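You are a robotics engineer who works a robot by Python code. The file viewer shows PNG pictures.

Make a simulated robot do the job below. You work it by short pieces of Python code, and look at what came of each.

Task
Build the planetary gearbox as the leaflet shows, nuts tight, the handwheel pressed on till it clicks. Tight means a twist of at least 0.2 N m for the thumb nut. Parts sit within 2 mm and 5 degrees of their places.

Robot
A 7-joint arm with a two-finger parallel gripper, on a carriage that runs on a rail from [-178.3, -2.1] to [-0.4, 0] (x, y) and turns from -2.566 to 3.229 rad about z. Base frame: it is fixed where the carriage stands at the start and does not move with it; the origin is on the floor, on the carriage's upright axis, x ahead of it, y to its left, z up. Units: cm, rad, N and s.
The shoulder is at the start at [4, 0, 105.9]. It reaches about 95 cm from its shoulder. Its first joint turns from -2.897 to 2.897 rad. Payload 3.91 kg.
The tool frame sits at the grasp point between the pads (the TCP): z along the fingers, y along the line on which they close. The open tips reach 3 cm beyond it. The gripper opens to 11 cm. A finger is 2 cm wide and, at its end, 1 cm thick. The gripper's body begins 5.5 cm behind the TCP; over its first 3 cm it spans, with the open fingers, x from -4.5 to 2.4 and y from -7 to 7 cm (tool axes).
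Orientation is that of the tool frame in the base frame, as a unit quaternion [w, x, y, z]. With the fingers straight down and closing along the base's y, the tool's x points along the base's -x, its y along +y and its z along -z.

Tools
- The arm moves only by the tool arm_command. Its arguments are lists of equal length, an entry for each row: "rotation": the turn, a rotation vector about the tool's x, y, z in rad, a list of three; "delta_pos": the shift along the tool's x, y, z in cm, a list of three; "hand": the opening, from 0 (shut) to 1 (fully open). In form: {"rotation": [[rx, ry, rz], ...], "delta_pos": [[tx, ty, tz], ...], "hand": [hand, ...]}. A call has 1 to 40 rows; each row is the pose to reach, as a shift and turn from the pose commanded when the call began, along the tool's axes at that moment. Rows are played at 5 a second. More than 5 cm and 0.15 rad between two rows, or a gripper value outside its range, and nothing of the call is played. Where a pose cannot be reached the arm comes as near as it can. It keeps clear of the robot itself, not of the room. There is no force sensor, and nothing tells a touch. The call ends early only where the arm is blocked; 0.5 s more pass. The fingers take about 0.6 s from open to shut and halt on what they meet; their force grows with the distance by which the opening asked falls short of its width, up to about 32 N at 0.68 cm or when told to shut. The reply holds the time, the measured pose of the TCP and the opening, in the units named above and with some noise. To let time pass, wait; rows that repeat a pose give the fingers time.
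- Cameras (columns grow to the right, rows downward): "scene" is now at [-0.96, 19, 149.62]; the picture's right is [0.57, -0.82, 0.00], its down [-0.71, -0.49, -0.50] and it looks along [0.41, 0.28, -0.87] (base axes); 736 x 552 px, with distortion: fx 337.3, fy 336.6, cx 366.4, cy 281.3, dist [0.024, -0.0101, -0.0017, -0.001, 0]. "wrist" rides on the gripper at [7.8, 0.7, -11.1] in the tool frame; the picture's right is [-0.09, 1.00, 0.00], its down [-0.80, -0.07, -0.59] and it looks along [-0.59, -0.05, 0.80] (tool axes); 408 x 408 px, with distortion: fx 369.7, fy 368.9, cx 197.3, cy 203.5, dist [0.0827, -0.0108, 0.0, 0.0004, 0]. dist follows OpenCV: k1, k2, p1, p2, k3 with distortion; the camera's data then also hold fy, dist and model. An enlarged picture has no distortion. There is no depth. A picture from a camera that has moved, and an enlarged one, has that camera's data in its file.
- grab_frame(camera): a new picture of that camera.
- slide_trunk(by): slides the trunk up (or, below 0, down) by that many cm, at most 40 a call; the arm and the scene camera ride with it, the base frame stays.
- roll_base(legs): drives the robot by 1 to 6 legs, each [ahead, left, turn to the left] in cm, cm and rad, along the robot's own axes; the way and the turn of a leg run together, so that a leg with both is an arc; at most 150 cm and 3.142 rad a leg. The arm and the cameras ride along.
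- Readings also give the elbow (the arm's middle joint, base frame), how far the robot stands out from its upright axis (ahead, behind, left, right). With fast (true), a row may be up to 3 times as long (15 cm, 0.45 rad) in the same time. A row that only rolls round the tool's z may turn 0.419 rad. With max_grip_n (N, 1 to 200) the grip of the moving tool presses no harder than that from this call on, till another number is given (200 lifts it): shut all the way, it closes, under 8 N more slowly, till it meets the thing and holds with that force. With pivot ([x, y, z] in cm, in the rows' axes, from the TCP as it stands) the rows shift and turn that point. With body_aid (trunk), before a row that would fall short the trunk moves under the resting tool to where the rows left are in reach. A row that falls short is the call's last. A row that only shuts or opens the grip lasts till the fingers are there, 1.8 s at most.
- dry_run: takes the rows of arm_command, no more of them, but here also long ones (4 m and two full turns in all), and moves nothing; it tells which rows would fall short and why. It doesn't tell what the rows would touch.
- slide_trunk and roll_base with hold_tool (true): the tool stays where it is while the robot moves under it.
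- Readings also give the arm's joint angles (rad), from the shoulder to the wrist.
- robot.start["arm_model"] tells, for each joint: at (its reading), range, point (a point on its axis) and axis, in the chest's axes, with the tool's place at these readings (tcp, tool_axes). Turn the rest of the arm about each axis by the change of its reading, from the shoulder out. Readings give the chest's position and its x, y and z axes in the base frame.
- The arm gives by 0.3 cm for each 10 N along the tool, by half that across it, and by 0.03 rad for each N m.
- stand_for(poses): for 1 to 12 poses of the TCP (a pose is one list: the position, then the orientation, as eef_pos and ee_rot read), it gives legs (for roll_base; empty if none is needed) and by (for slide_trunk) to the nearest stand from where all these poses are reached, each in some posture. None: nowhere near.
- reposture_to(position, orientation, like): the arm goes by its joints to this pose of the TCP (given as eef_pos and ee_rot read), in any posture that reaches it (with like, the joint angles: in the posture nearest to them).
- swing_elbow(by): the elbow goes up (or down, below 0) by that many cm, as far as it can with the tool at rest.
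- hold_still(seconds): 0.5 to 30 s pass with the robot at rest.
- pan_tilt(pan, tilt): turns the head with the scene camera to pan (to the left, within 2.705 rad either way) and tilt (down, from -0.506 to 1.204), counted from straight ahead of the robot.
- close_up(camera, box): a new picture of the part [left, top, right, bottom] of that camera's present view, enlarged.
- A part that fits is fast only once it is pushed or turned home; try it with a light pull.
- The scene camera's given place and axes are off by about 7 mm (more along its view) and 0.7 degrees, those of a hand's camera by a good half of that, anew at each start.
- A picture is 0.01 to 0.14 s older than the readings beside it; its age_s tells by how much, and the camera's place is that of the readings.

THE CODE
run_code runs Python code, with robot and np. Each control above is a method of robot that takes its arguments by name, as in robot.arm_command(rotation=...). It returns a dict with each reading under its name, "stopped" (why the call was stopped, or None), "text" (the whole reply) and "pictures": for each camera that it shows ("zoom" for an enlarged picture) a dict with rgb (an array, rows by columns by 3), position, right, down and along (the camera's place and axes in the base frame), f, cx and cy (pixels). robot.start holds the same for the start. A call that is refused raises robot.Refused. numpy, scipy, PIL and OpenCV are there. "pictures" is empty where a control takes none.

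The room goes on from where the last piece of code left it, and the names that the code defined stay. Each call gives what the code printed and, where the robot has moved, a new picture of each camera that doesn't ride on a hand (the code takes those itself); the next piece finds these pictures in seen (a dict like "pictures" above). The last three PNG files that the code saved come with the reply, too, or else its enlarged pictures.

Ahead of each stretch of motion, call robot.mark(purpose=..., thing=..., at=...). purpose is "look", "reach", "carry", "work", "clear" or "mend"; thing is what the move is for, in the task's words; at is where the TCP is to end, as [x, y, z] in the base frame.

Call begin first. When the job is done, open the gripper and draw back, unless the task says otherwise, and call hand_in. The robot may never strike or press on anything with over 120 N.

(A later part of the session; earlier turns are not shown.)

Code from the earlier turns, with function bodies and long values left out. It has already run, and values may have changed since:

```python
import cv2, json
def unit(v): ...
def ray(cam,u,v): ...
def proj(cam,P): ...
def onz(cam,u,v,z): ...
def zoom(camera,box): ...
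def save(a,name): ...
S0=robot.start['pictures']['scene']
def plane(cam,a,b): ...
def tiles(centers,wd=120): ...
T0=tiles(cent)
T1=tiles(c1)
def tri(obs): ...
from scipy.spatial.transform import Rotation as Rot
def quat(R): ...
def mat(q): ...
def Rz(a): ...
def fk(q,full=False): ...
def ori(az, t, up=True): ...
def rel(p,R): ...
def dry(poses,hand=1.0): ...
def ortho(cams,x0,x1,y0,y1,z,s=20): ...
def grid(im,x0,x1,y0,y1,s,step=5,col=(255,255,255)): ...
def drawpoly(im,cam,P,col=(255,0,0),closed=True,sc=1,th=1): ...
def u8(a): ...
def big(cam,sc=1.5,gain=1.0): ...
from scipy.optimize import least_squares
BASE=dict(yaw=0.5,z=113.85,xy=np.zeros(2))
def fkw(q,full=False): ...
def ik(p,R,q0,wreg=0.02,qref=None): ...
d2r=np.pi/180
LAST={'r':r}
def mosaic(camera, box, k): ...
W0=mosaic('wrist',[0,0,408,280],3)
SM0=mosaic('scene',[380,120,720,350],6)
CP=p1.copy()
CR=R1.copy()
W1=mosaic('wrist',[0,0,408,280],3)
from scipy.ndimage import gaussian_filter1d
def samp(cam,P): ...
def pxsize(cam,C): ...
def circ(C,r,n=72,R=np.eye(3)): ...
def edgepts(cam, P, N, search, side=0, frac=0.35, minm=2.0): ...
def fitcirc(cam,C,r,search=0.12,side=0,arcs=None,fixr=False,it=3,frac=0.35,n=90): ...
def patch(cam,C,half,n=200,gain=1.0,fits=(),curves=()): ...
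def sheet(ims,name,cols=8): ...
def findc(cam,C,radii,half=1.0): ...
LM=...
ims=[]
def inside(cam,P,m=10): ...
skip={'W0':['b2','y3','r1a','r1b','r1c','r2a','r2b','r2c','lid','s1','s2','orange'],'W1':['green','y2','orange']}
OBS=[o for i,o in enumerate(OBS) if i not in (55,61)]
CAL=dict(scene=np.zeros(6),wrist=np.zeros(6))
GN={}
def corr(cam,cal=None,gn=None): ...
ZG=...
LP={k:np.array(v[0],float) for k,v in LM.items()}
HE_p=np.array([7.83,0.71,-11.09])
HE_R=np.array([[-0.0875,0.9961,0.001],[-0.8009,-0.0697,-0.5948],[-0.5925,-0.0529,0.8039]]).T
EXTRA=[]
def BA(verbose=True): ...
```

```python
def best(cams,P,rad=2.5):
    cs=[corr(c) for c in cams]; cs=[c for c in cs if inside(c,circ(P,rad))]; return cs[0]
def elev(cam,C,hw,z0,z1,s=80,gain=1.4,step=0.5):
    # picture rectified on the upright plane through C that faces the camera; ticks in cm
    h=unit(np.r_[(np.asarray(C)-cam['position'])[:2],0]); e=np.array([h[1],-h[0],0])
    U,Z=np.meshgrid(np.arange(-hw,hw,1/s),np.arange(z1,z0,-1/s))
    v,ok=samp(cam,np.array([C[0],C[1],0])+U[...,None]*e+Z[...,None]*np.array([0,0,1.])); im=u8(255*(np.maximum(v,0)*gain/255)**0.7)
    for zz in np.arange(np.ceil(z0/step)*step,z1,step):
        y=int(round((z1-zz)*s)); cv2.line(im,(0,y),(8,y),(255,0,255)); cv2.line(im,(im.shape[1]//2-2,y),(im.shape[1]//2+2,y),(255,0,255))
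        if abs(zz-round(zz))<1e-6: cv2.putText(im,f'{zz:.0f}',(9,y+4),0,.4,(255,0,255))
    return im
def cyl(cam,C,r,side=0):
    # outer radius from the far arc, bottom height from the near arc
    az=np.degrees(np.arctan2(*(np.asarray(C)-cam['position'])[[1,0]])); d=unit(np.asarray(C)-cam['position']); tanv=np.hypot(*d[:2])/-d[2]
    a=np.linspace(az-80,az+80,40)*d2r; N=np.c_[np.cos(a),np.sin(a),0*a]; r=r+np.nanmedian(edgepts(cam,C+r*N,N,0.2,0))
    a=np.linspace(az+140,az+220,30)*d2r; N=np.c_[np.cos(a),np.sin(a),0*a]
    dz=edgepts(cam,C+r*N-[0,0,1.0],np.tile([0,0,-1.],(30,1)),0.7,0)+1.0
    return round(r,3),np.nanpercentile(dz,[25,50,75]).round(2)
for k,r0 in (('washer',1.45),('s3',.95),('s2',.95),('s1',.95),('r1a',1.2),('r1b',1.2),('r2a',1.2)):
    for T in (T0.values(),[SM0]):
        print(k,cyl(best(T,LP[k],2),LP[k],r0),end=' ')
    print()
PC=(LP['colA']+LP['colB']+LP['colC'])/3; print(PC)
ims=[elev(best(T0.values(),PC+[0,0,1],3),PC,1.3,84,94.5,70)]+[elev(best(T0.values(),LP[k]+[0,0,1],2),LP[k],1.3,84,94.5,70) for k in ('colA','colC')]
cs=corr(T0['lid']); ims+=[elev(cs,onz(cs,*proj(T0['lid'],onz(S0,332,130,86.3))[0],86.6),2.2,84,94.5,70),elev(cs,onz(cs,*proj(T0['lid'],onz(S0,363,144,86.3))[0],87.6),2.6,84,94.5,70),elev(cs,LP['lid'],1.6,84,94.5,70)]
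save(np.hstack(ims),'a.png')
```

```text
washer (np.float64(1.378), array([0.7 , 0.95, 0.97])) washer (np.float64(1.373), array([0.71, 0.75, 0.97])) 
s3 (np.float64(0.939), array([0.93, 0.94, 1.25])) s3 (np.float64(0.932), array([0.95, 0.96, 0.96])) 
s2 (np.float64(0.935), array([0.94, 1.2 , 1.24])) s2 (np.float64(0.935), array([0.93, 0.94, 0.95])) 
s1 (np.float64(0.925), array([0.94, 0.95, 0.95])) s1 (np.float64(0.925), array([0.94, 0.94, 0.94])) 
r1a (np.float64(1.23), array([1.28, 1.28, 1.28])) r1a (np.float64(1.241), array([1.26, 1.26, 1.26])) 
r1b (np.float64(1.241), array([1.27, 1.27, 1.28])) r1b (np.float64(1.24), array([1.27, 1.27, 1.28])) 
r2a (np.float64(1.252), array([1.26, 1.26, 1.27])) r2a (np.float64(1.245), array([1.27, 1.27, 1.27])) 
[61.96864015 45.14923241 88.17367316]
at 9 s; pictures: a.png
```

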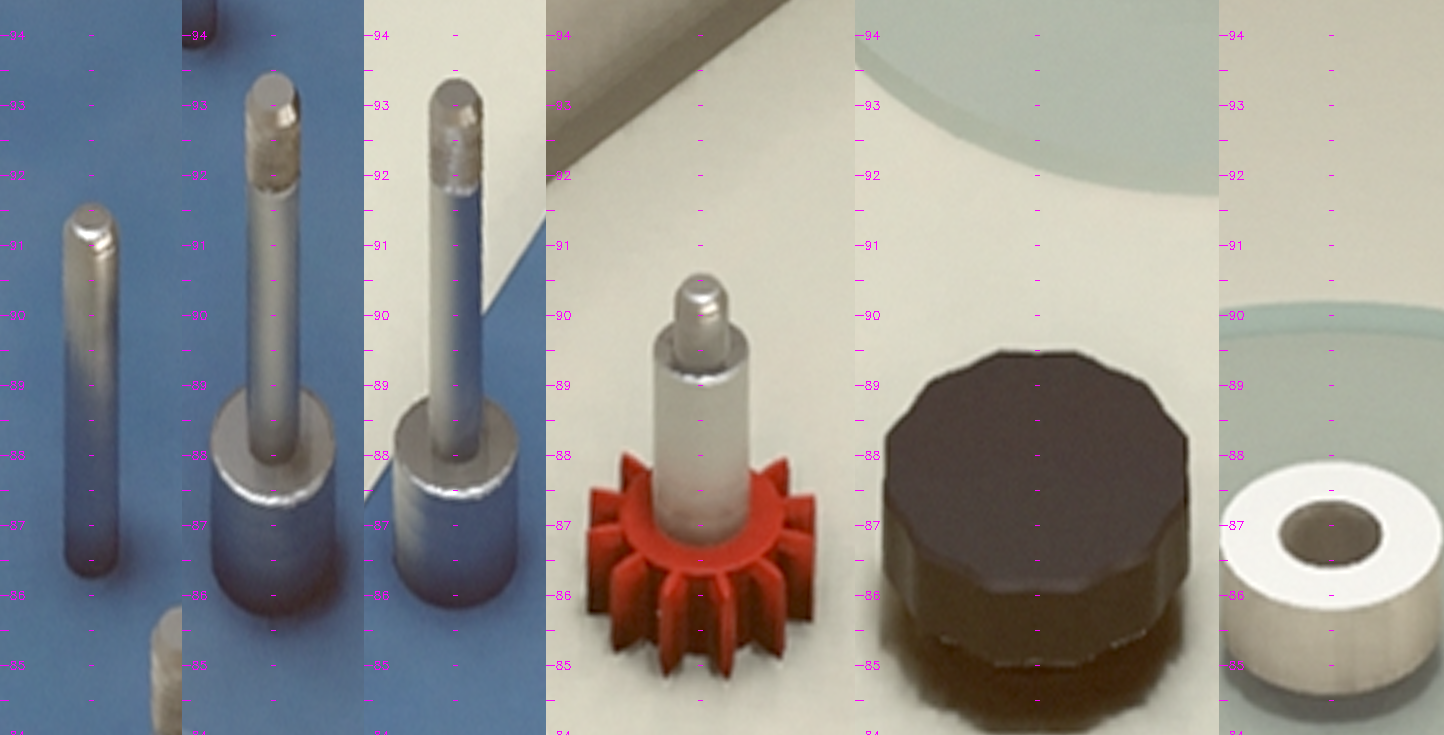

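```python
from scipy.spatial.transform import Slerp
HAND=11.0; LOG=[]
def pose(G,az,t,g=(-0.55,0,2.75)):
    R=ori(az*d2r,t*d2r); return np.asarray(G,float)-R@np.array(g,float),R
def plan(wps,v=16.,wr=0.55,blend=3.0):
    # wps: dicts p,R,[v speed cm/s],[w opening cm from that leg on],[b blend radius]; returns rows (p,R,width)
    Ps=[CP]+[np.asarray(w_['p'],float) for w_ in wps]; Rs=[CR]+[w_['R'] for w_ in wps]; n=len(wps)
    ang=[Rot.from_matrix(Rs[i].T@Rs[i+1]).magnitude() for i in range(n)]; dist=[np.linalg.norm(Ps[i+1]-Ps[i]) for i in range(n)]
    sl=Slerp(np.arange(n+1),Rot.from_matrix(np.array(Rs)))
    at=lambda u:np.array([np.interp(u,np.arange(n+1),np.array(Ps)[:,k]) for k in range(3)]).T
    us=np.linspace(0,n,200*n+1); P=at(us); U=us.copy()
    for i in range(1,n):
        b=wps[i-1].get('b',blend)
        if b<=0: continue
        a0=min(.45,b/max(dist[i-1],1e-6)); a1=min(.45,b/max(dist[i],1e-6)); m=(us>=i-a0)&(us<=i+a1); s=((us[m]-(i-a0))/(a0+a1))[:,None]
        P[m]=(1-s)**2*at(i-a0)+2*s*(1-s)*Ps[i]+s*s*at(i+a1); U[m]=((1-s)**2*(i-a0)+2*s*(1-s)*i+s*s*(i+a1))[:,0]
    leg=np.minimum(U[:-1].astype(int),n-1); vv=np.array([w_.get('v',v) for w_ in wps])[leg]; ww=np.array([w_.get('wr',wr) for w_ in wps])[leg]
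    dp=np.linalg.norm(np.diff(P,axis=0),axis=1); da=np.array(ang)[leg]*np.diff(U); ds=np.maximum(np.maximum(dp,da*25),1e-9)
    sp=ds/np.maximum(np.maximum(dp/vv,da/ww),1e-9); sp=np.r_[sp[0],np.minimum(sp[1:],sp[:-1]),sp[-1]]; sp[0]=min(sp[0],3); sp[-1]=min(sp[-1],2); acc=35
    for i in range(1,len(sp)): sp[i]=min(sp[i],np.sqrt(sp[i-1]**2+2*acc*ds[i-1]))
    for i in range(len(sp)-2,-1,-1): sp[i]=min(sp[i],np.sqrt(sp[i+1]**2+2*acc*ds[i]))
    T=np.r_[0,np.cumsum(2*ds/(sp[1:]+sp[:-1]))]; N=max(1,int(np.ceil(T[-1]/0.2-1e-6))); ts=np.linspace(0,T[-1],N+1)[1:]
    ws=[]; cur=HAND
    for w_ in wps: cur=w_.get('w',cur); ws.append(cur)
    rows=[]
    for t in ts:
        u=float(np.interp(t,T,U)); rows.append((np.array([np.interp(t,T,P[:,k]) for k in range(3)]),sl(min(u,n)).as_matrix(),ws[min(int(u-1e-6),n-1)]))
    return rows
def args(rows):
    rr=[rel(p,R) for p,R,_ in rows]
    return dict(delta_pos=[a for a,b in rr],rotation=[b for a,b in rr],hand=[float(np.clip(w_/11,0,1)) for _,_,w_ in rows])
def report(r):
    e=np.array(r['eef_pos'])-CP; er=Rot.from_matrix(mat(r['ee_rot'])@CR.T).as_rotvec()
    extra=[l for l in r['text'].split('\n') if l.split(':')[0] not in ('t','eef_pos','ee_rot','grip_width','joint angles','elbow','trunk travel left (down, up)','robot x, y, heading','stands out','chest position','chest axes','head pan, tilt')]
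    print('t',r['t'],'cmd',CP.round(2),'err',e.round(2),er.round(3),'w',r['grip_width'],'q',r['joint angles'],'chest z',r['chest position'][2],r['stopped'] or '',*extra)
    BASE['z']=r['chest position'][2]; return e,er
def play(rows,check=True,**kw):
    global CP,CR,HAND
    k=int(np.ceil(len(rows)/40)); m=int(np.ceil(len(rows)/k))
    for i in range(0,len(rows),m):
        ch=rows[i:i+m]; a=args(ch)
        if check:
            t=robot.dry_run(**a)['text']
            if 'every row is in reach' not in t: raise RuntimeError(t)
        r=robot.arm_command(**a,**kw); LAST['r']=r; CP,CR,HAND=ch[-1][0].copy(),ch[-1][1].copy(),ch[-1][2]
        LOG.append((CP.copy(),CR.copy(),{k_:v_ for k_,v_ in r.items() if k_!='pictures'})); e,er=report(r)
        if r['stopped']: raise RuntimeError('stopped: '+str(r['stopped']))
    return r
def W(pr,**kw): return dict(p=pr[0],R=pr[1],**kw)
def go(*wps,check=True,max_grip_n=None,**kw):
    return play(plan(list(wps),**kw),check,**({} if max_grip_n is None else dict(max_grip_n=max_grip_n)))
def grip(w_,n=3,**kw): return play([(CP,CR,w_)]*n,False,**kw)
def wsnap(box=(0,0,408,280),k=3):
    m=mosaic('wrist',list(box),k); m['grp']='W%d'%m['id']; return m
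def ssnap(P,half=4,k=6):
    c=robot.grab_frame(camera='scene')['pictures']['scene']; uv=proj(c,circ(P,half,12)); lo=uv.min(0); hi=uv.max(0)
    m=mosaic('scene',[*lo,*hi],k); m['grp']='S%d'%m['id']; return m
ZT=85.2
G=LP['washer'].copy(); G[2]=ZT+0.35
go(W(pose(G+[0,0,4.0],38,15),w=4.4))
W2=wsnap(); save(W2['rgb'],'a.png')
```

```text
t 10.8 cmd [39.78 39.15 92.35] err [-0.1   0.05  0.08] [0.    0.001 0.005] w 4.4 q [0.326, 0.834, 0.803, 1.991, 1.85, -0.597, 1.194] chest z 113.84  joints allow a turn about the tool's z of: [2.443, -4.189]
at 11 s; pictures: scene, a.png
```

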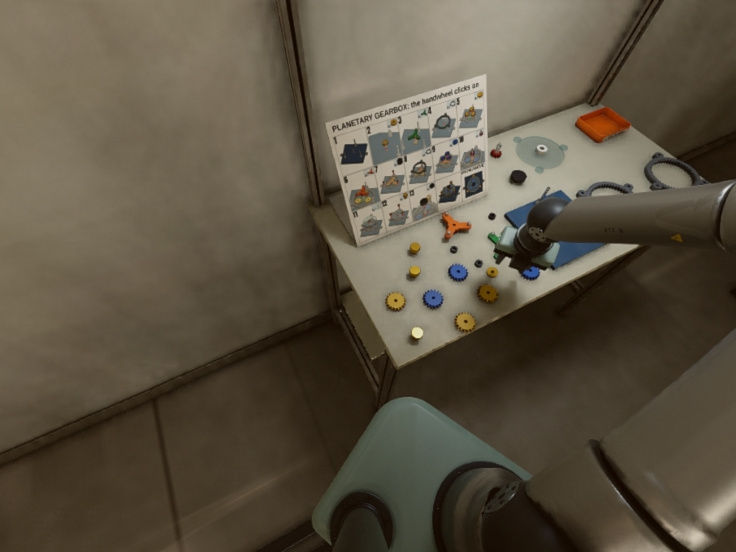

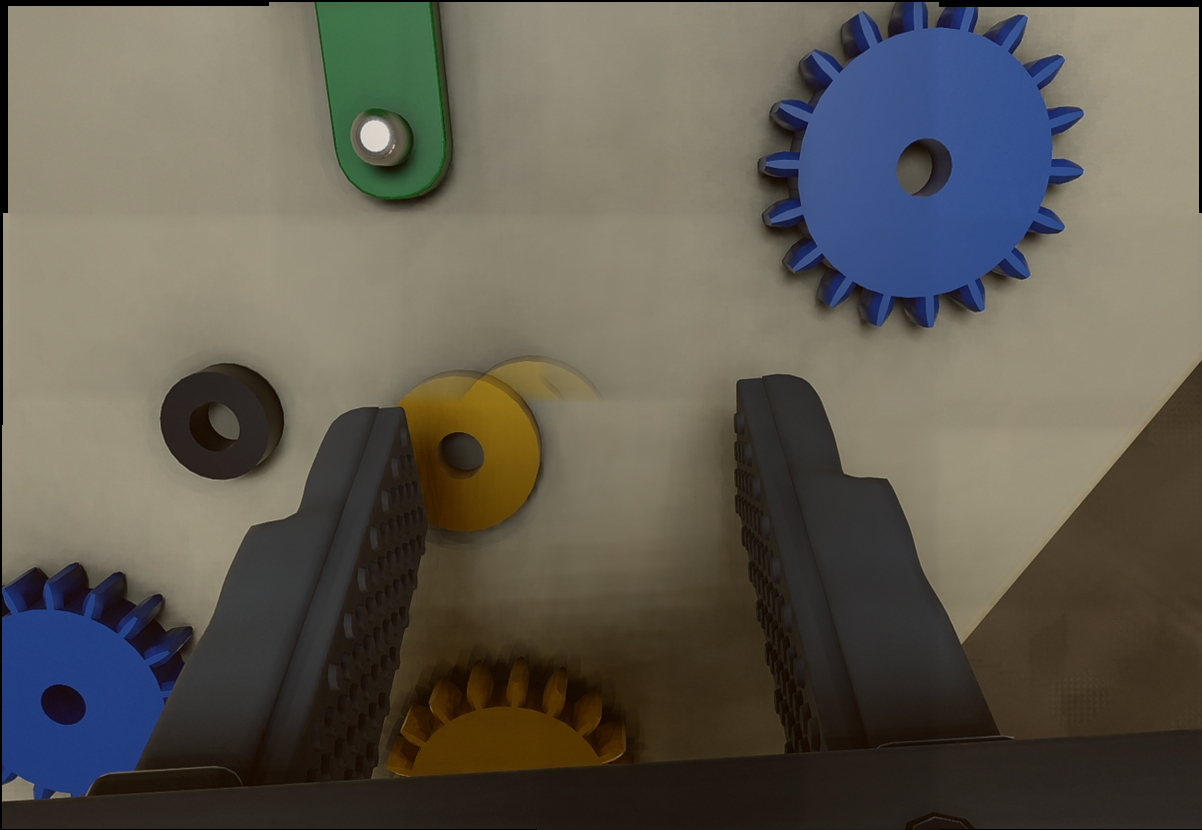

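```python
W2=wsnap(); save(W2['rgb'],'a.png')
s=ssnap(np.array([39,40,86.]),8); save(s['rgb']*1.4,'b.png')
print(np.array(W2['position']))
```

```text
[ 43.82  41.52 105.07]
at 11 s; pictures: a.png, b.png
```

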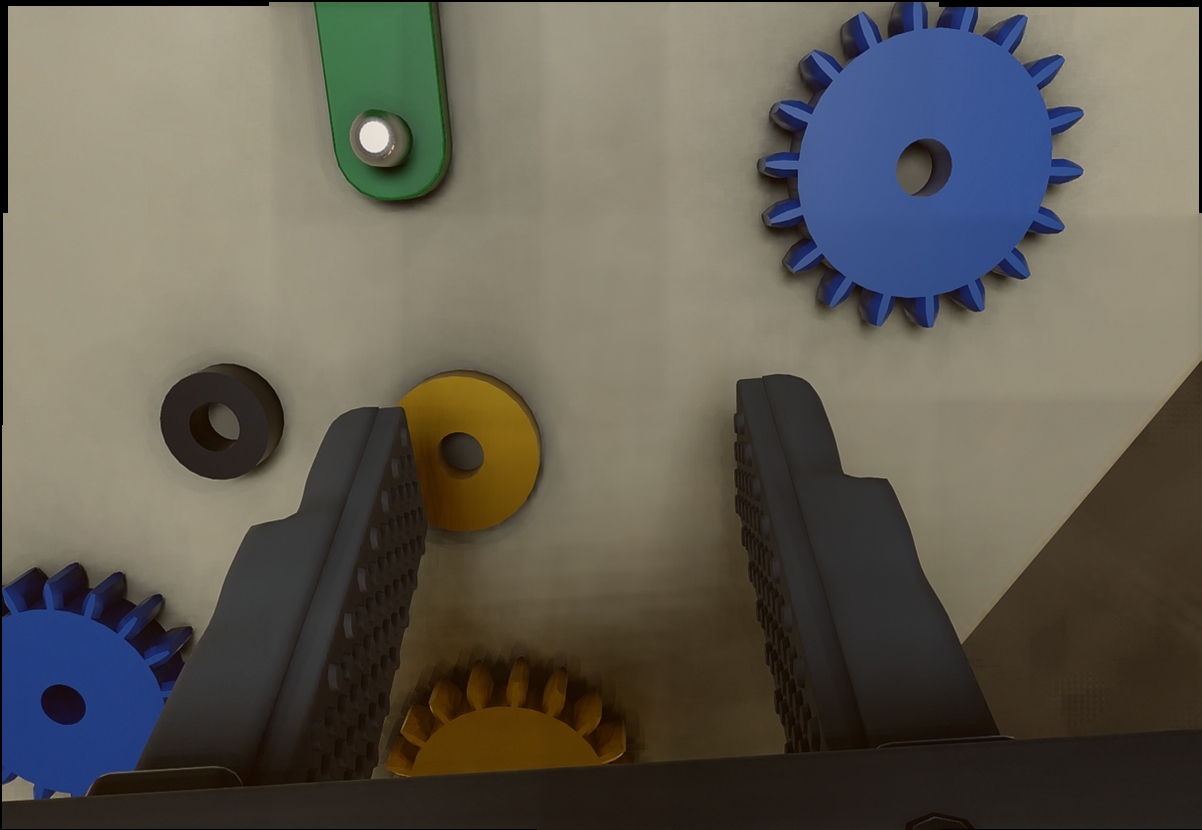

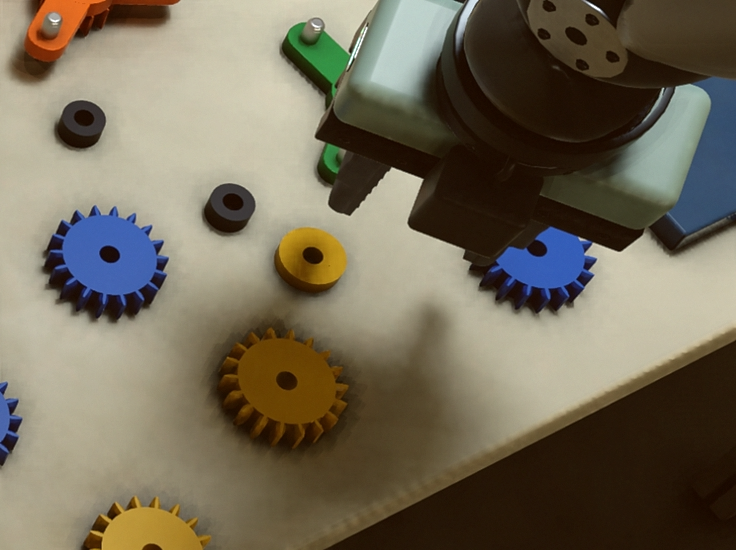

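```python
def addobs(m,names,show=None,half=0.5):
    c=corr(m); out=[]
    for k in names:
        radii=LM[k][1]; C=findc(c,LP[k],radii,half); F=fitcirc(c,C,radii[0],0.08,side=1 if radii[0]<.5 else 0)
        OBS.append(dict(lm=k,cam=m,uv=F['uv'],r=F['r'],inl=F['inl'],sig=max(0.3,m['f']/3000))); print(k,(F['C']-LP[k]).round(3),round(F['r'],3),round(F['inl'],2))
        if show is not None: show.append(patch(c,F['C'],1.3,100,1.3,[F]))
addobs(W2,['b3','s3','b2'])
def crop(m,u,v,h=20,sc=8,gain=2.0):
    im=u8(cv2.resize(m['rgb'][v-h:v+h,u-h:u+h].astype(np.float32)*gain,None,fx=sc,fy=sc,interpolation=cv2.INTER_CUBIC))
    for d in (-10,0,10):
        for e in (-10,0,10): cv2.circle(im,(int((h+d+.5)*sc),int((h+e+.5)*sc)),1,(255,0,255),-1)
    return im
sheet([crop(W1,172,425),crop(W1,990,361),crop(W1,208,543),crop(W1,971,485),crop(W2,402,407),crop(W2,738,381),crop(W2,427,530),crop(W2,737,505)],'a.png',4)
```

```text
b3 [ 0.076 -0.033  0.   ] 0.424 1.0
s3 [ 0.05  -0.026  0.   ] 0.437 0.9
b2 [ 0.027 -0.03   0.   ] 0.423 1.0
at 11 s; pictures: a.png
```

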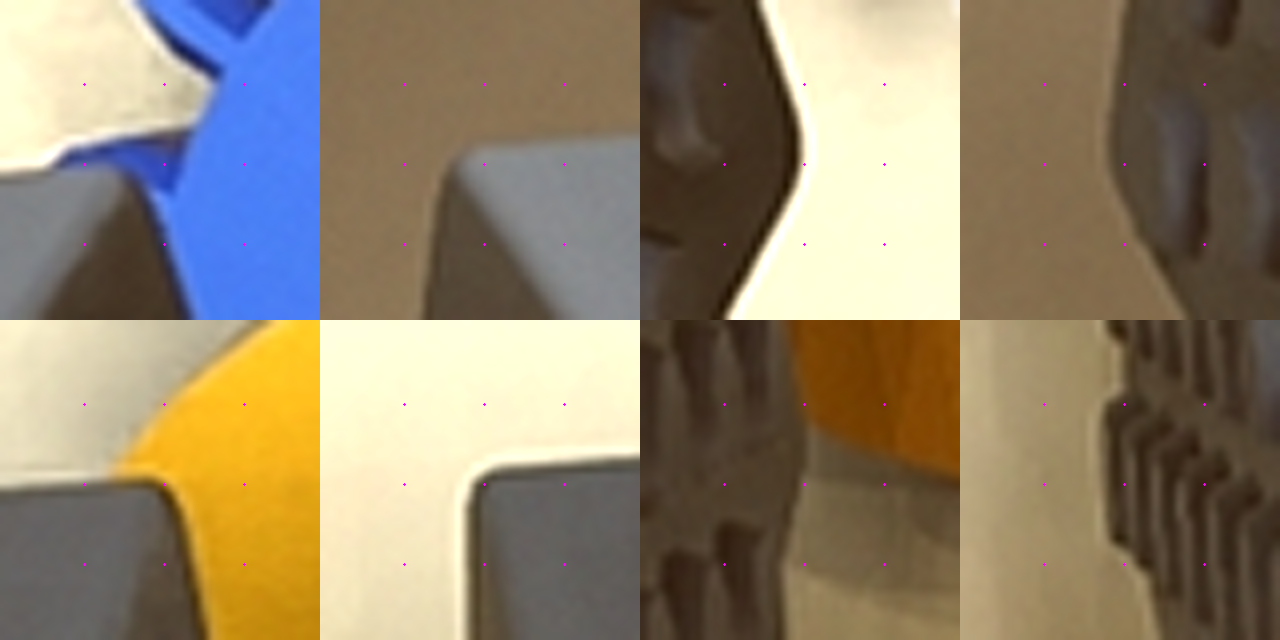

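```python
def camR(c): U,_,Vt=np.linalg.svd(np.array([c['right'],c['down'],c['along']]).T); return U@Vt
for m in (W0,W1,W2):
    Rt=mat(m['quat']); print((Rt.T@(m['position']-m['eef'])).round(3),(Rt.T@camR(m)).T.round(4).tolist())
FO=[(W1,-1,1,11,168,425.3),(W1,1,1,11,986.3,358.8),(W1,-1,-1,11,208.5,542),(W1,1,-1,11,968.3,485),(W2,-1,1,4.4,402.8,406),(W2,1,1,4.4,736.6,378.8),(W2,-1,-1,4.4,428,525)]
HE_R=camR(dict(right=HE_R[:,0],down=HE_R[:,1],along=HE_R[:,2]))
def fres(cal,P=None):
    c=cal['wrist']; p=HE_p+HE_R@c[:3]; R=HE_R@Rot.from_rotvec(c[3:]).as_matrix()
    def g(x):
        out=[]
        for m,sy,sx,w_,u,v in FO:
            q=(np.array([sx*x[1],sy*(w_/2+x[0]),3.0+x[2]])-p)@R; out+=[(q[0]/q[2]*m['f']+m['cx']-u)/1.0,(q[1]/q[2]*m['f']+m['cy']-v)/1.0]
        return np.r_[out,(x[0]-.05)/.1,(x[1]-1)/.1,x[2]/.03]
    x=np.array([.05,1,0.]); r0=g(x); J=np.array([(g(x+1e-3*e)-r0)/1e-3 for e in np.eye(3)]).T; x=x-np.linalg.lstsq(J,r0,rcond=None)[0]; fres.x=x
    return g(x)
print(fres(CAL).round(1),fres.x)
EXTRA[:]=[fres]; BA(); print(fres(CAL).round(1),fres.x)
```

```text
[  7.837   0.918 -11.02 ] [[-0.0892, 0.996, 0.0017], [-0.801, -0.0707, -0.5945], [-0.592, -0.0544, 0.8041]]
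[  7.777   0.517 -11.072] [[-0.0883, 0.9961, -0.0023], [-0.8033, -0.0726, -0.5912], [-0.5891, -0.0503, 0.8065]]
[  7.793   0.734 -11.001] [[-0.089, 0.996, 0.0016], [-0.801, -0.0706, -0.5944], [-0.592, -0.0542, 0.8041]]
[-0.2 -2.2 -2.5  0.7 -0.8 -2.1 -1.2  0.4 -1.6 -1.1 -0.3  0.  -2.6 -0.7  0.5 -0.3 -6.3] [ 0.10103006  0.97191349 -0.1900685 ]
rms 0.26 max 1.0
scene [ 0.0742  0.502   0.1202  0.0017  0.0063 -0.0073] [0.0882 0.093  0.1142 0.001  0.001  0.0013]
wrist [ 0.1878  0.1162  0.3873  0.0073 -0.0039 -0.0006] [0.0294 0.034  0.0557 0.0018 0.0017 0.001 ]
SM0 [ 0.0186  0.0185  0.0033  0.      0.     -0.    ]
T0 [-0.0198 -0.0068 -0.002  -0.     -0.0001  0.0001]
T1 [-0.0064 -0.0013 -0.0028 -0.      0.0001 -0.    ]
W0 [ 0.0112 -0.0035 -0.0085 -0.0005 -0.0003 -0.0003]
W1 [ 0.0146 -0.0243  0.0346  0.     -0.0005  0.0012]
W4 [-0.0139  0.0116 -0.0224  0.0001 -0.0001 -0.0002]
b1 [20.64 41.19 86.11] [0.05 0.05 0.08]
b2 [30.12 44.81 86.12] [0.04 0.05 0.08]
b3 [46.35 37.34 86.11] [0.04 0.04 0.08]
colA [54.91 40.9  87.91] [0.12 0.07 0.15]
colB [69.27 41.06 87.91] [0.15 0.08 0.15]
colC [61.97 53.42 87.91] [0.14 0.1  0.15]
green [45.08 46.84 85.82] [0.05 0.05 0.09]
lid [78.32 71.09 86.6 ] [0.29 0.2  0.24]
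orange [36.63 57.07 87.17] [0.11 0.11 0.18]
r1a [76.58 51.48 86.19] [0.22 0.12 0.2 ]
r1b [80.12 37.57 86.19] [0.23 0.09 0.2 ]
r1c [90.39 47.59 86.19] [0.26 0.12 0.2 ]
r2a [98.06 44.27 86.19] [0.28 0.12 0.2 ]
r2b [109.22  53.29  86.19] [0.32 0.14 0.2 ]
r2c [111.44  39.12  86.19] [0.32 0.12 0.2 ]
s1 [48.81 56.06 85.87] [0.06 0.06 0.08]
s2 [33.15 51.21 85.87] [0.05 0.05 0.08]
s3 [36.43 44.83 85.87] [0.04 0.05 0.08]
washer [39.99 39.28 85.62] [0.04 0.04 0.09]
y1 [12.29 44.47 86.12] [0.06 0.06 0.08]
y2 [24.09 32.84 86.12] [0.04 0.04 0.08]
y3 [33.19 36.75 86.11] [0.04 0.04 0.08]
[ 0.2 -0.5 -0.6  0.1 -0.  -0.3  0.8  0.1  0.3 -0.1 -0.   0.2 -0.5  0.4  0.3 -0.3 -0.1] [ 0.07500488  0.96802565 -0.00313853]
at 11 s; pictures: none, as the robot has not moved
```

```python
ZT=84.93
OBS_w=[o for o in OBS if o['lm']=='washer']
def toolpose(c):
    # tool pose that goes with a corrected wrist picture
    k=CAL['wrist']; p=HE_p+HE_R@k[:3]; R=HE_R@Rot.from_rotvec(k[3:]).as_matrix(); Rt=camR(c)@R.T
    return c['position']-Rt@p,Rt
def terr(m):
    p,R=toolpose(corr(m)); e=p-m['cp']; er=Rot.from_matrix(R@m['cr'].T).as_rotvec(); eg=e+np.cross(er,m['cr']@[0,0,2.75]); print('track err at tips',eg.round(3),er.round(4)); return eg
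for m in (W1,W2): terr(m)
c=corr(W2); F=fitcirc(c,onz(c,462,451,85.62),.41,.08,side=1); print(F['C'],F['r'],F['inl'])
G=F['C'].copy(); G[2]=ZT+0.42
pr=pose(G,38,15); print('lowest corner above table',(pr[0]+pr[1]@[-1,0,3])[2]-ZT)
robot.mark(purpose='reach',thing='brass washer',at=pr[0].tolist())
go(W(pose(G+[0,0,1.5],38,15),v=8),W(pr,v=4),blend=1)
m=wsnap((120,80,270,230),2.7); terr(m); c=corr(m)
F=fitcirc(c,F['C'],.41,.2,side=1); p,R=toolpose(c); print(F['C'],R.T@(F['C']-p),(p+R@[-1,0,3])[2]-ZT)
save(big(m,1.5,1.4),'a.png')
```

```text
track err at tips [-0.1    0.07  -0.077] [-0.003  -0.0044 -0.0013]
track err at tips [-0.114  0.062 -0.039] [0.0014 0.0009 0.0031]
[38.29026771 41.00457434 85.62      ] 0.42628792983214564 0.9111111111111111
lowest corner above table 0.06204997313160732
t 12.2 cmd [38.15 40.89 88.15] err [-0.07 -0.   -0.05] [0.002 0.001 0.005] w 4.43 q [0.213, 0.906, 0.717, 1.972, 1.724, -0.559, 1.353] chest z 113.85  joints allow a turn about the tool's z of: [2.443, -4.363]
track err at tips [-0.107  0.219 -0.056] [ 0.0036 -0.0006  0.0037]
[38.36088975 40.85033738 85.62      ] [-0.55267203  0.40048834  2.40879366] 0.003393681984249497
at 12 s; pictures: scene, a.png
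```

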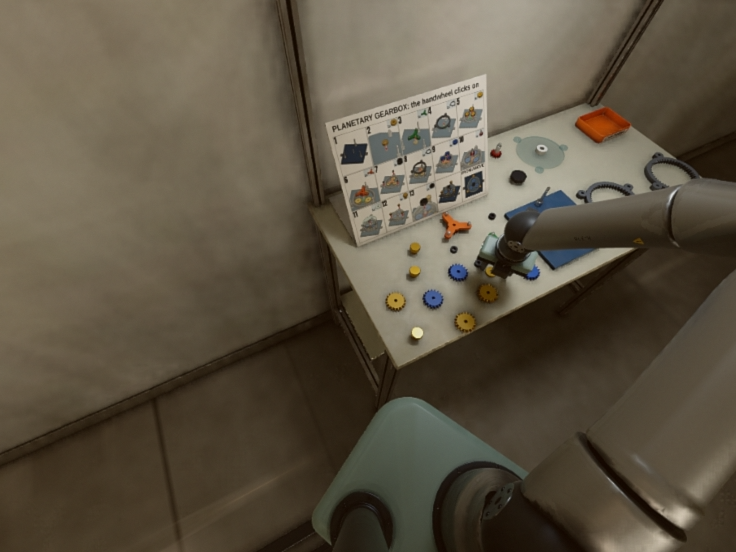

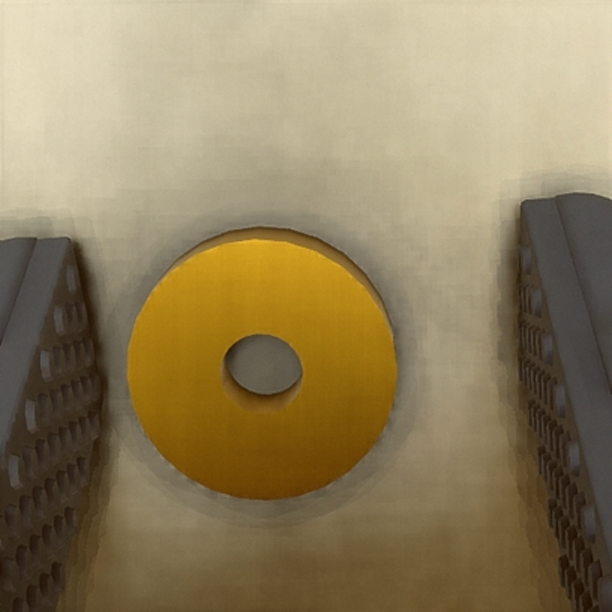

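```python
C=findc(c,G*[1,1,0]+[0,0,85.62],[.41,1.38],1.2); F=fitcirc(c,C,1.38,.08); print(F['C'],F['r'],F['inl'],R.T@(F['C']-p))
c2=corr(W2); F2=fitcirc(c2,onz(c2,462,451,85.62),1.38,.1); print(F2['C'],F2['r'],F2['inl'])
m2=wsnap(); c3=corr(m2); terr(m2)
for k in ('s3','b3','b2'):
    if inside(c3,circ(LP[k],.6)): C=findc(c3,LP[k],LM[k][1],1.2); print(k,(C-LP[k]).round(2))
im=big(m2,1,1.3)
for k in ('s3','b3','b2','y3'): drawpoly(im,c3,circ(LP[k],.42))
drawpoly(im,c3,circ(F2['C'],1.38))
p,R=toolpose(c3)
for sy in (-1,1): drawpoly(im,c3,p+np.array([[-1,sy*2.27,3],[1,sy*2.27,3],[1,sy*2.27,0],[-1,sy*2.27,0]])@R.T,(0,255,0))
save(im,'a.png')
```

```text
[37.89077697 41.58465166 85.62      ] 1.3870653834586715 0.9777777777777777 [-0.47131104 -0.46727681  2.43303255]
[38.4430353  41.00326356 85.62      ] 1.3825367833541913 0.45555555555555555
track err at tips [-0.107  0.219 -0.056] [ 0.0036 -0.0006  0.0037]
s3 [-0.07  0.22  0.  ]
at 12 s; pictures: a.png
```

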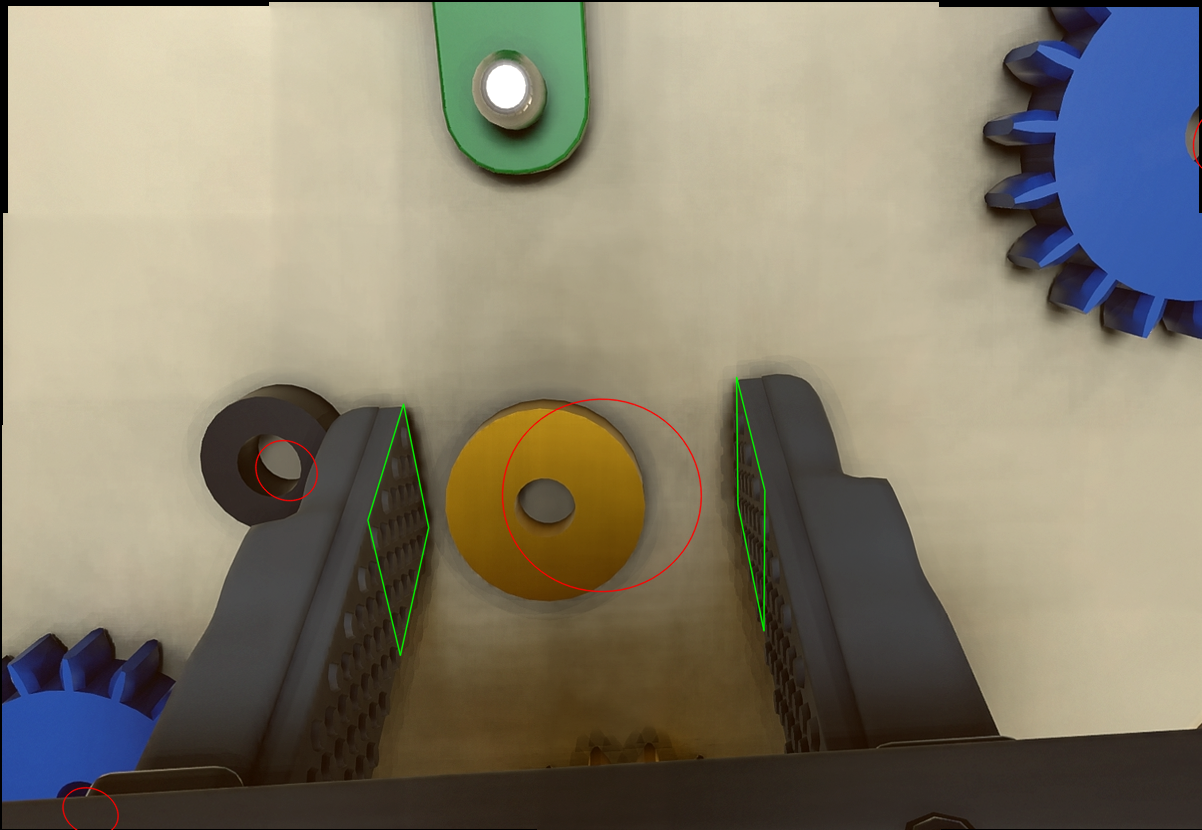

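```python
r=grip(0.0)
PC=np.array([62.05,45.13,91.2]); ZP=86.33
robot.mark(purpose='carry',thing='brass washer',at=pose([62.05,45.13,87.0],38,15)[0].tolist())
def hz(az): return np.array([np.cos(az*d2r),np.sin(az*d2r),0])
Gh=PC-2.4*hz(38)+[0,0,1.6]
go(W(pose(G+[0,0,9.5],38,15),v=12),W(pose(np.r_[(PC-8*hz(38))[:2],96.0],38,15)),W(pose(Gh,38,15),v=10),blend=4)
m=wsnap(); terr(m); save(big(m,1,1.2),'a.png')
```

```text
t 13.2 cmd [38.15 40.89 88.15] err [0.07 0.05 0.01] [-0.001 -0.002  0.004] w 2.59 q [0.211, 0.906, 0.716, 1.972, 1.723, -0.56, 1.353] chest z 113.84  joints allow a turn about the tool's z of: [2.443, -4.363]
t 16.4 cmd [60.02 43.54 95.6 ] err [ 0.11  0.22 -0.04] [ 0.001 -0.001  0.005] w 2.59 q [0.333, 1.148, 0.908, 1.227, 2.108, -0.935, 0.515] chest z 113.87  joints allow a turn about the tool's z of: [2.793, -3.491]
track err at tips [ 0.019  0.326 -0.037] [0.0003 0.0002 0.0021]
at 16 s; pictures: scene, a.png
```

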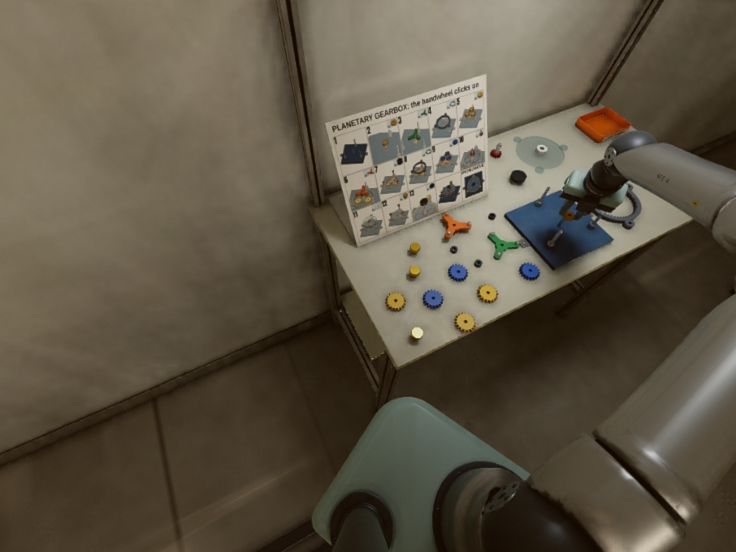

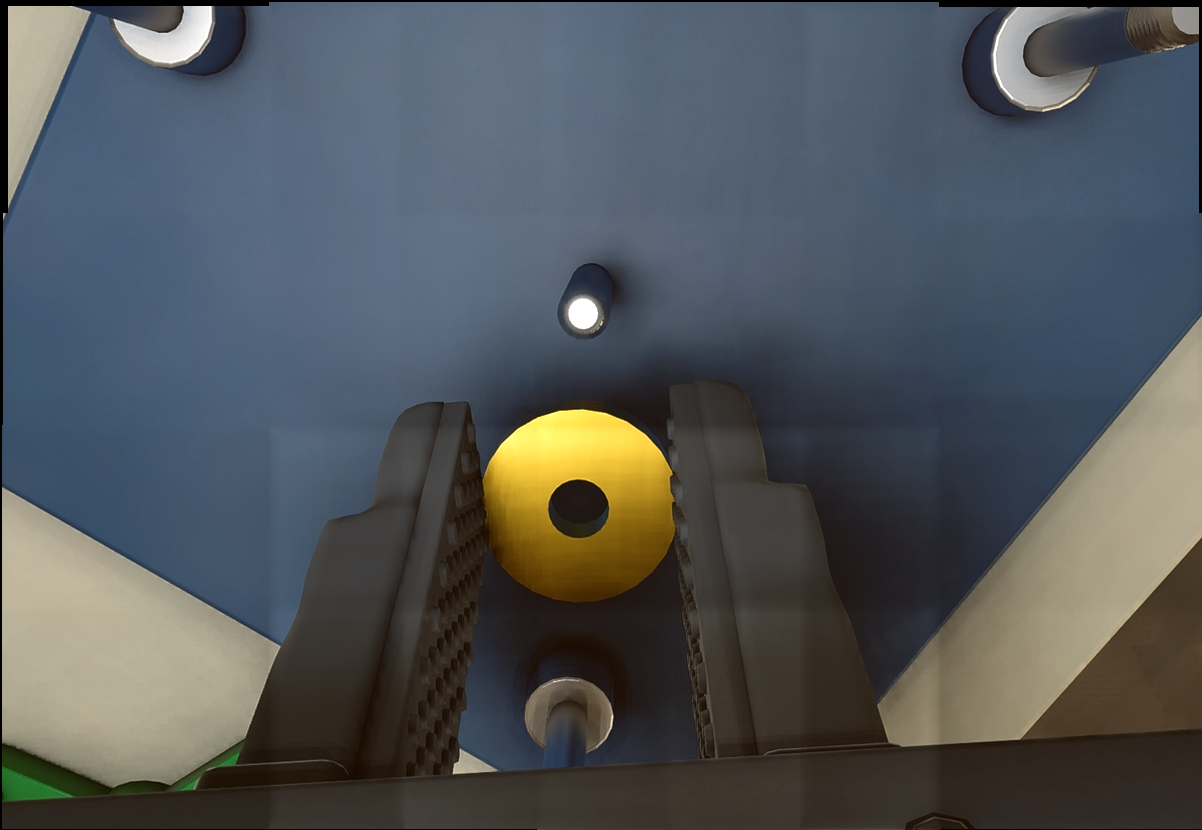

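```python
def fuse(m,wc=1.0):
    # replace the noisy camera place by a mean of the two readings and the commanded pose
    if m.get('fused'): return m
    Rt=camR(m)@HE_R.T; pc=np.array(m['position'])-Rt@HE_p; p=(pc+m['eef']+wc*m['cp'])/(2+wc)
    m['pos0']=m['position']; m['position']=p+Rt@HE_p; m['fused']=True; return m
for q in (W0,W1,W2,m): fuse(q,1.0 if q is not W0 else 0.0)
def wsnap(box=(0,0,408,280),k=3,wc=1.0):
    m=mosaic('wrist',list(box),k); m['grp']='W%d'%m['id']; return fuse(m,wc)
W3=m
LP['shaft']=np.array([62.05,45.13,91.2])
for s_ in 'ABC': LP['top'+s_]=np.r_[LP['col'+s_][:2],92.9]; ZG['top'+s_]='top'
ims=[]; NEW=[]
for k in ('shaft','topA','topB','topC','colA','colB','colC'):
    for cam in ([q for q in T0.values() if inside(corr(q),circ(LP[k],1))][0],[q for q in T1.values() if inside(corr(q),circ(LP[k],1))][0],SM0,W0,W3):
        c=corr(cam)
        if not inside(c,LP[k][None],5) or (cam is W3 and k=='topA') or (k[:3]=='col' and cam is not W3): continue
        r0=.23 if k=='shaft' else .27 if k[:3]=='top' else .83
        C=findc(c,LP[k],[r0],.45); F=fitcirc(c,C,r0,.07,side=-1 if r0<.5 else 0)
        if F is None: continue
        NEW.append(dict(lm=k,cam=cam,uv=F['uv'],r=F['r'],inl=F['inl'],sig=0.5 if cam['name']=='wrist' else 1.0))
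        im=patch(c,F['C'],.6 if r0<.5 else 1.1,130,1.2,[F],[LP[k]]); cv2.putText(im,f"{len(NEW)-1} {k} {cam['grp']} {F['r']:.2f}",(1,10),0,.33,(255,0,0)); ims.append(im)
sheet(ims,'a.png',10)
```

```text
at 16 s; pictures: a.png
```

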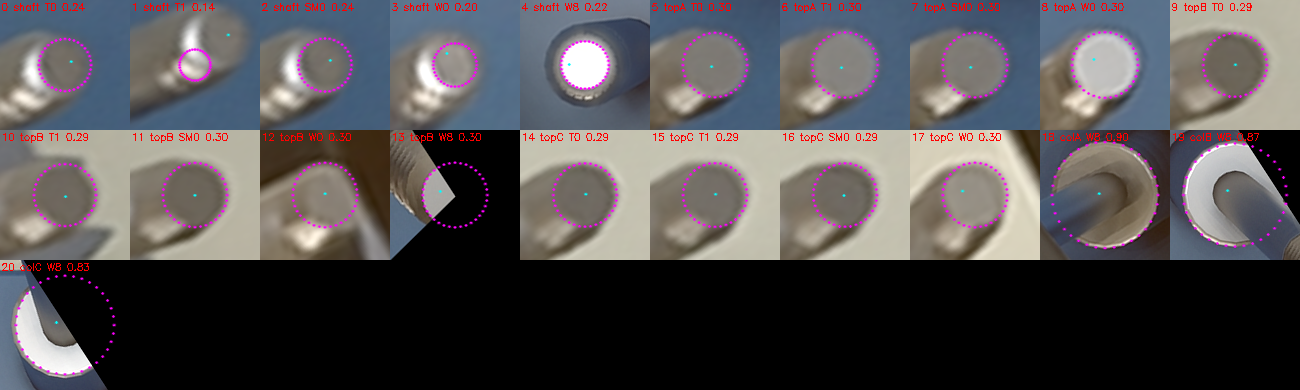

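```python
for i,o in enumerate(NEW):
    if i in (1,13,20): continue
    if i in (18,19): o['sig']=2.0
    if i in (0,2,3): o['sig']=1.5
    OBS.append(o)
def plateres(cal,P):
    out=[]; c=P['shaft'][:2]; v=[Rz(-a*d2r)[:2,:2]@(P['top'+s][:2]-c) for s,a in zip('ABC',(210,330,90))]; vm=np.mean(v,0)
    for s,vi in zip('ABC',v): out+=list((vi-vm)/.005)+list((P['top'+s][:2]-P['col'+s][:2])/.005)
    return np.array(out)
EXTRA[:]=[fres,plateres]
import inspect
GSIG=dict(scene=np.array([.07,.07,.07,.0003,.0003,.001]),wrist=np.array([.07,.07,.07,.002,.002,.002]))
def BA(verbose=()):
    lms=sorted({o['lm'] for o in OBS}); grps=sorted({o['cam']['grp'] for o in OBS}); gname={o['cam']['grp']:o['cam']['name'] for o in OBS}
    x0=np.r_[CAL['scene'],CAL['wrist'],np.concatenate([GN.get(g,np.zeros(6)) for g in grps]),np.concatenate([LP[k] for k in lms])]
    ng=len(grps); li={k:i for i,k in enumerate(lms)}; G={}
    for g in grps:
        oo=[o for o in OBS if o['cam']['grp']==g]; c=oo[0]['cam']
        G[g]=(np.array(c['position']),camR(c),np.array([li[o['lm']] for o in oo]),np.array([[(o['uv'][0]-o['cam']['cx'])/o['cam']['f'],(o['uv'][1]-o['cam']['cy'])/o['cam']['f']] for o in oo]),np.array([o['cam']['f']/o.get('sig',1.5 if o['lm'][:3]=='col' else 0.3) for o in oo]))
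    def f(x):
        cal=dict(scene=x[:6],wrist=x[6:12]); gn=x[12:12+6*ng].reshape(-1,6); P=x[12+6*ng:].reshape(-1,3); res=[]
        Rg=Rot.from_rotvec(gn[:,3:]).as_matrix(); Rk={k:Rot.from_rotvec(v[3:]).as_matrix() for k,v in cal.items()}
        for i,g in enumerate(grps):
            p,Rc,idx,xy,wt=G[g]; q=(P[idx]-(p+Rc@cal[gname[g]][:3]+gn[i,:3]))@(Rg[i]@Rc@Rk[gname[g]])
            res.append(((q[:,:2]/q[:,2:]-xy)*wt[:,None]).ravel())
        f.n=sum(map(len,res))
        for i,g in enumerate(grps): res.append(gn[i]/GSIG[gname[g]])
        res+= [x[:3]/.6,x[3:6]/.01,x[6:9]/.3,x[9:12]/.006]
        for zg in sorted(set(ZG.values())):
            zz=np.array([P[li[k],2] for k in lms if ZG.get(k)==zg])
            if len(zz): res.append((zz-zz.mean())/0.01)
        for e in EXTRA: res.append(e(cal,{k:P[li[k]] for k in lms}))
        res.append((P-x0[12+6*ng:].reshape(-1,3)).ravel()/20); return np.concatenate(res)
    s=least_squares(f,x0,loss='soft_l1',f_scale=2.0,x_scale='jac'); x=s.x; sd=np.sqrt(np.diag(np.linalg.inv(s.jac.T@s.jac)))
    CAL['scene']=x[:6]; CAL['wrist']=x[6:12]
    for i,g in enumerate(grps): GN[g]=x[12+6*i:18+6*i]
    for i,k in enumerate(lms): LP[k]=x[12+6*ng+3*i:15+6*ng+3*i]
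    print('rms',np.sqrt(np.mean(s.fun[:f.n]**2)).round(2),'max',np.abs(s.fun[:f.n]).max().round(1),'scene',x[:6].round(4),'wrist',x[6:12].round(4))
    for g in grps:
        if g in verbose: print(g,GN[g].round(4))
    for i,k in enumerate(lms):
        if k in verbose: print(k,LP[k].round(3),sd[12+6*ng+3*i:15+6*ng+3*i].round(2))
BA(['W0','W1',W2['grp'],W3['grp'],'shaft','topA','topB','topC','colA','s3','b3','washer','green','r1b','r2a'])
terr(W3)
c=corr(W3); p,R=toolpose(c)
def fitz(cam,C,r,**kw):
    # fit a level circle of known radius; its height follows from its size
    F=fitcirc(cam,C,r,**kw); o=cam['position']; F['C3']=o+(F['C']-o)*r/F['r']; return F
C=findc(c,p+R@[-.47,0,2.43],[.41,1.38],.5)
F=fitz(c,C,1.385,search=.08,arcs=[(-30,105),(150,285)]); Fh=fitcirc(c,C,.42,.06,side=1)
print(R.T@(F['C']-p),R.T@(F['C3']-p),F['r'],F['inl'],R.T@(Fh['C']-p),Fh['r'],Fh['inl'])
```

```text
rms 0.34 max 2.2 scene [ 0.1055  0.4442  0.0735  0.0016  0.0066 -0.0068] wrist [ 0.2012  0.122   0.3881  0.0076 -0.0047 -0.0005]
W0 [-0.007   0.026   0.0258  0.0002 -0.0008 -0.0009]
W1 [ 0.0123 -0.0074  0.0235  0.0004 -0.0006  0.0009]
W4 [ 0.0191 -0.003  -0.0165 -0.0001 -0.0007 -0.0004]
W8 [-0.0188 -0.0203 -0.0291  0.0005 -0.0002  0.0012]
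b3 [46.425 37.308 86.146] [0.05 0.04 0.09]
colA [55.039 40.894 87.909] [0.05 0.05 0.09]
green [45.174 46.82  85.838] [0.05 0.05 0.1 ]
r1b [80.223 37.514 86.213] [0.23 0.08 0.2 ]
r2a [98.173 44.21  86.214] [0.29 0.11 0.2 ]
s3 [36.508 44.803 85.899] [0.05 0.05 0.09]
shaft [62.177 45.107 91.139] [0.06 0.05 0.1 ]
topA [55.039 40.895 92.913] [0.05 0.05 0.09]
topB [69.391 41.031 92.909] [0.07 0.06 0.09]
topC [62.099 53.395 92.914] [0.06 0.06 0.09]
washer [40.064 39.252 85.653] [0.05 0.05 0.1 ]
track err at tips [ 0.029  0.166 -0.056] [0.0007 0.     0.0032]
[-0.52014307  0.00042203  2.41654092] [-0.47801164  0.00505903  2.3467147 ] 1.3923281009159438 1.0 [-0.52306984  0.00031974  2.41575541] 0.4222048136007025 1.0
at 16 s; pictures: none, as the robot has not moved
```

```python
ZT=84.95; ZP=86.33
K=np.array([0,0,1.])
def shift(d,**kw): return dict(p=CP+np.asarray(d,float),R=CR,**kw)
gw=np.array([-.50,0.0,2.39]); top=p+R@gw
d=LP['shaft']+[0,0,0.3+0.7]-top; print(d)
go(shift(d*[.6,.6,.2],v=6),shift(d,v=3),blend=1)
m=wsnap((140,110,240,210),4); terr(m); c=corr(m); p,R=toolpose(c)
Fh=fitcirc(c,p+R@gw,.42,.08,side=1); C=findc(c,LP['shaft'],[.22],.3); Fs=fitcirc(c,C,.22,.06,side=-1)
print(Fh['C'],Fs['C'],Fs['r'],Fs['inl'],'hole-tip',(Fh['C']-Fs['C']).round(3))
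save(np.hstack([big(m,1,1.2),patch(c,Fs['C'],.8,408,1.2,[Fh,Fs])]),'a.png')
```

```text
[ 2.02315478  1.31848877 -0.96590222]
t 17.6 cmd [62.04 44.86 94.63] err [-0.14  0.05 -0.01] [0.    0.001 0.005] w 2.59 q [0.288, 1.215, 0.906, 1.091, 2.114, -0.97, 0.452] chest z 113.87  joints allow a turn about the tool's z of: [2.793, -3.491]
track err at tips [-0.011  0.076 -0.033] [ 0.0022 -0.0013  0.0037]
[62.13320734 45.00996706 92.16023907] [62.00465871 45.08411596 91.13878227] 0.2161096681195594 0.5222222222222223 hole-tip [ 0.129 -0.074  1.021]
at 18 s; pictures: scene, a.png
```

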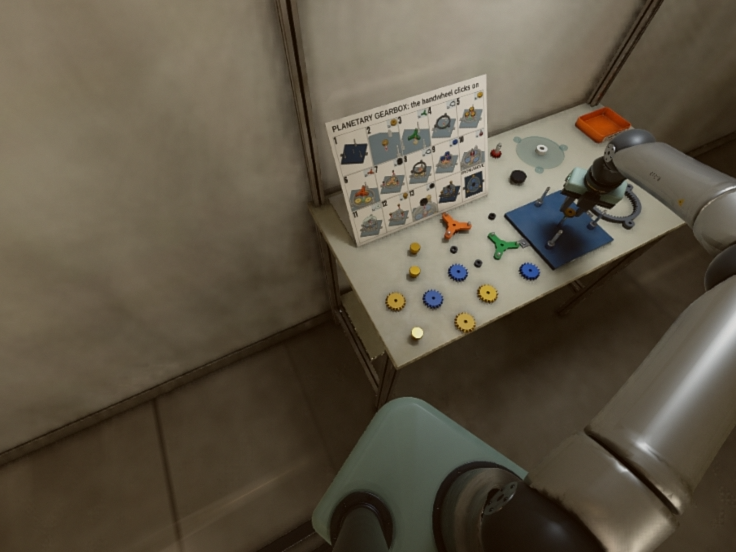

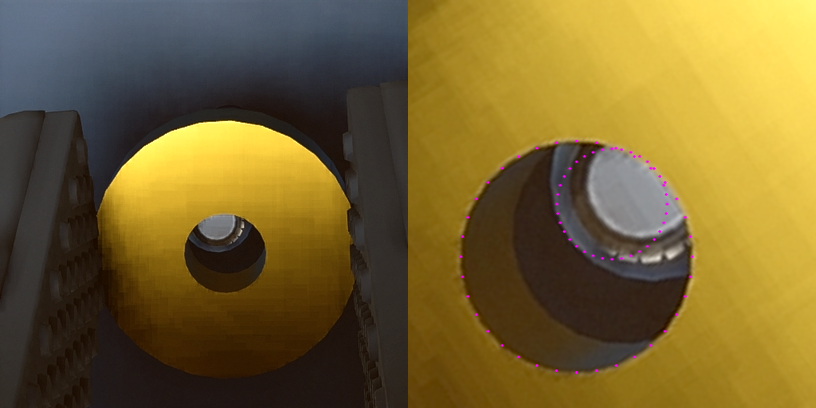

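```python
dx=np.array([-.015,.144,0])
go(shift(dx+[0,0,-.1],v=1.5,b=0.1),shift(dx+[0,0,-1.0],v=2.0,b=0),shift(dx+[0,0,-4.95],v=5))
m=wsnap(); terr(m); c=corr(m); p,R=toolpose(c)
F=fitz(c,p+R@gw,1.385,search=.1,arcs=[(-30,105),(150,285)]); print(R.T@(F['C']-p),R.T@(F['C3']-p),F['C3'],F['inl'])
save(big(m,.7,1.2),'a.png')
```

```text
t 19.6 cmd [62.02 45.   89.68] err [-0.18 -0.01 -0.08] [-0.001 -0.002  0.004] w 2.59 q [0.269, 1.286, 0.871, 1.077, 2.077, -0.908, 0.471] chest z 113.87  joints allow a turn about the tool's z of: [2.793, -3.491]
track err at tips [-0.063  0.031 -0.066] [ 0.0014 -0.0011  0.0034]
[-0.49862815  0.00235763  2.3903691 ] [-0.47520329  0.00493705  2.35151823] [62.08362966 45.12098459 87.22135318] 0.8939393939393939
at 20 s; pictures: scene, a.png
```

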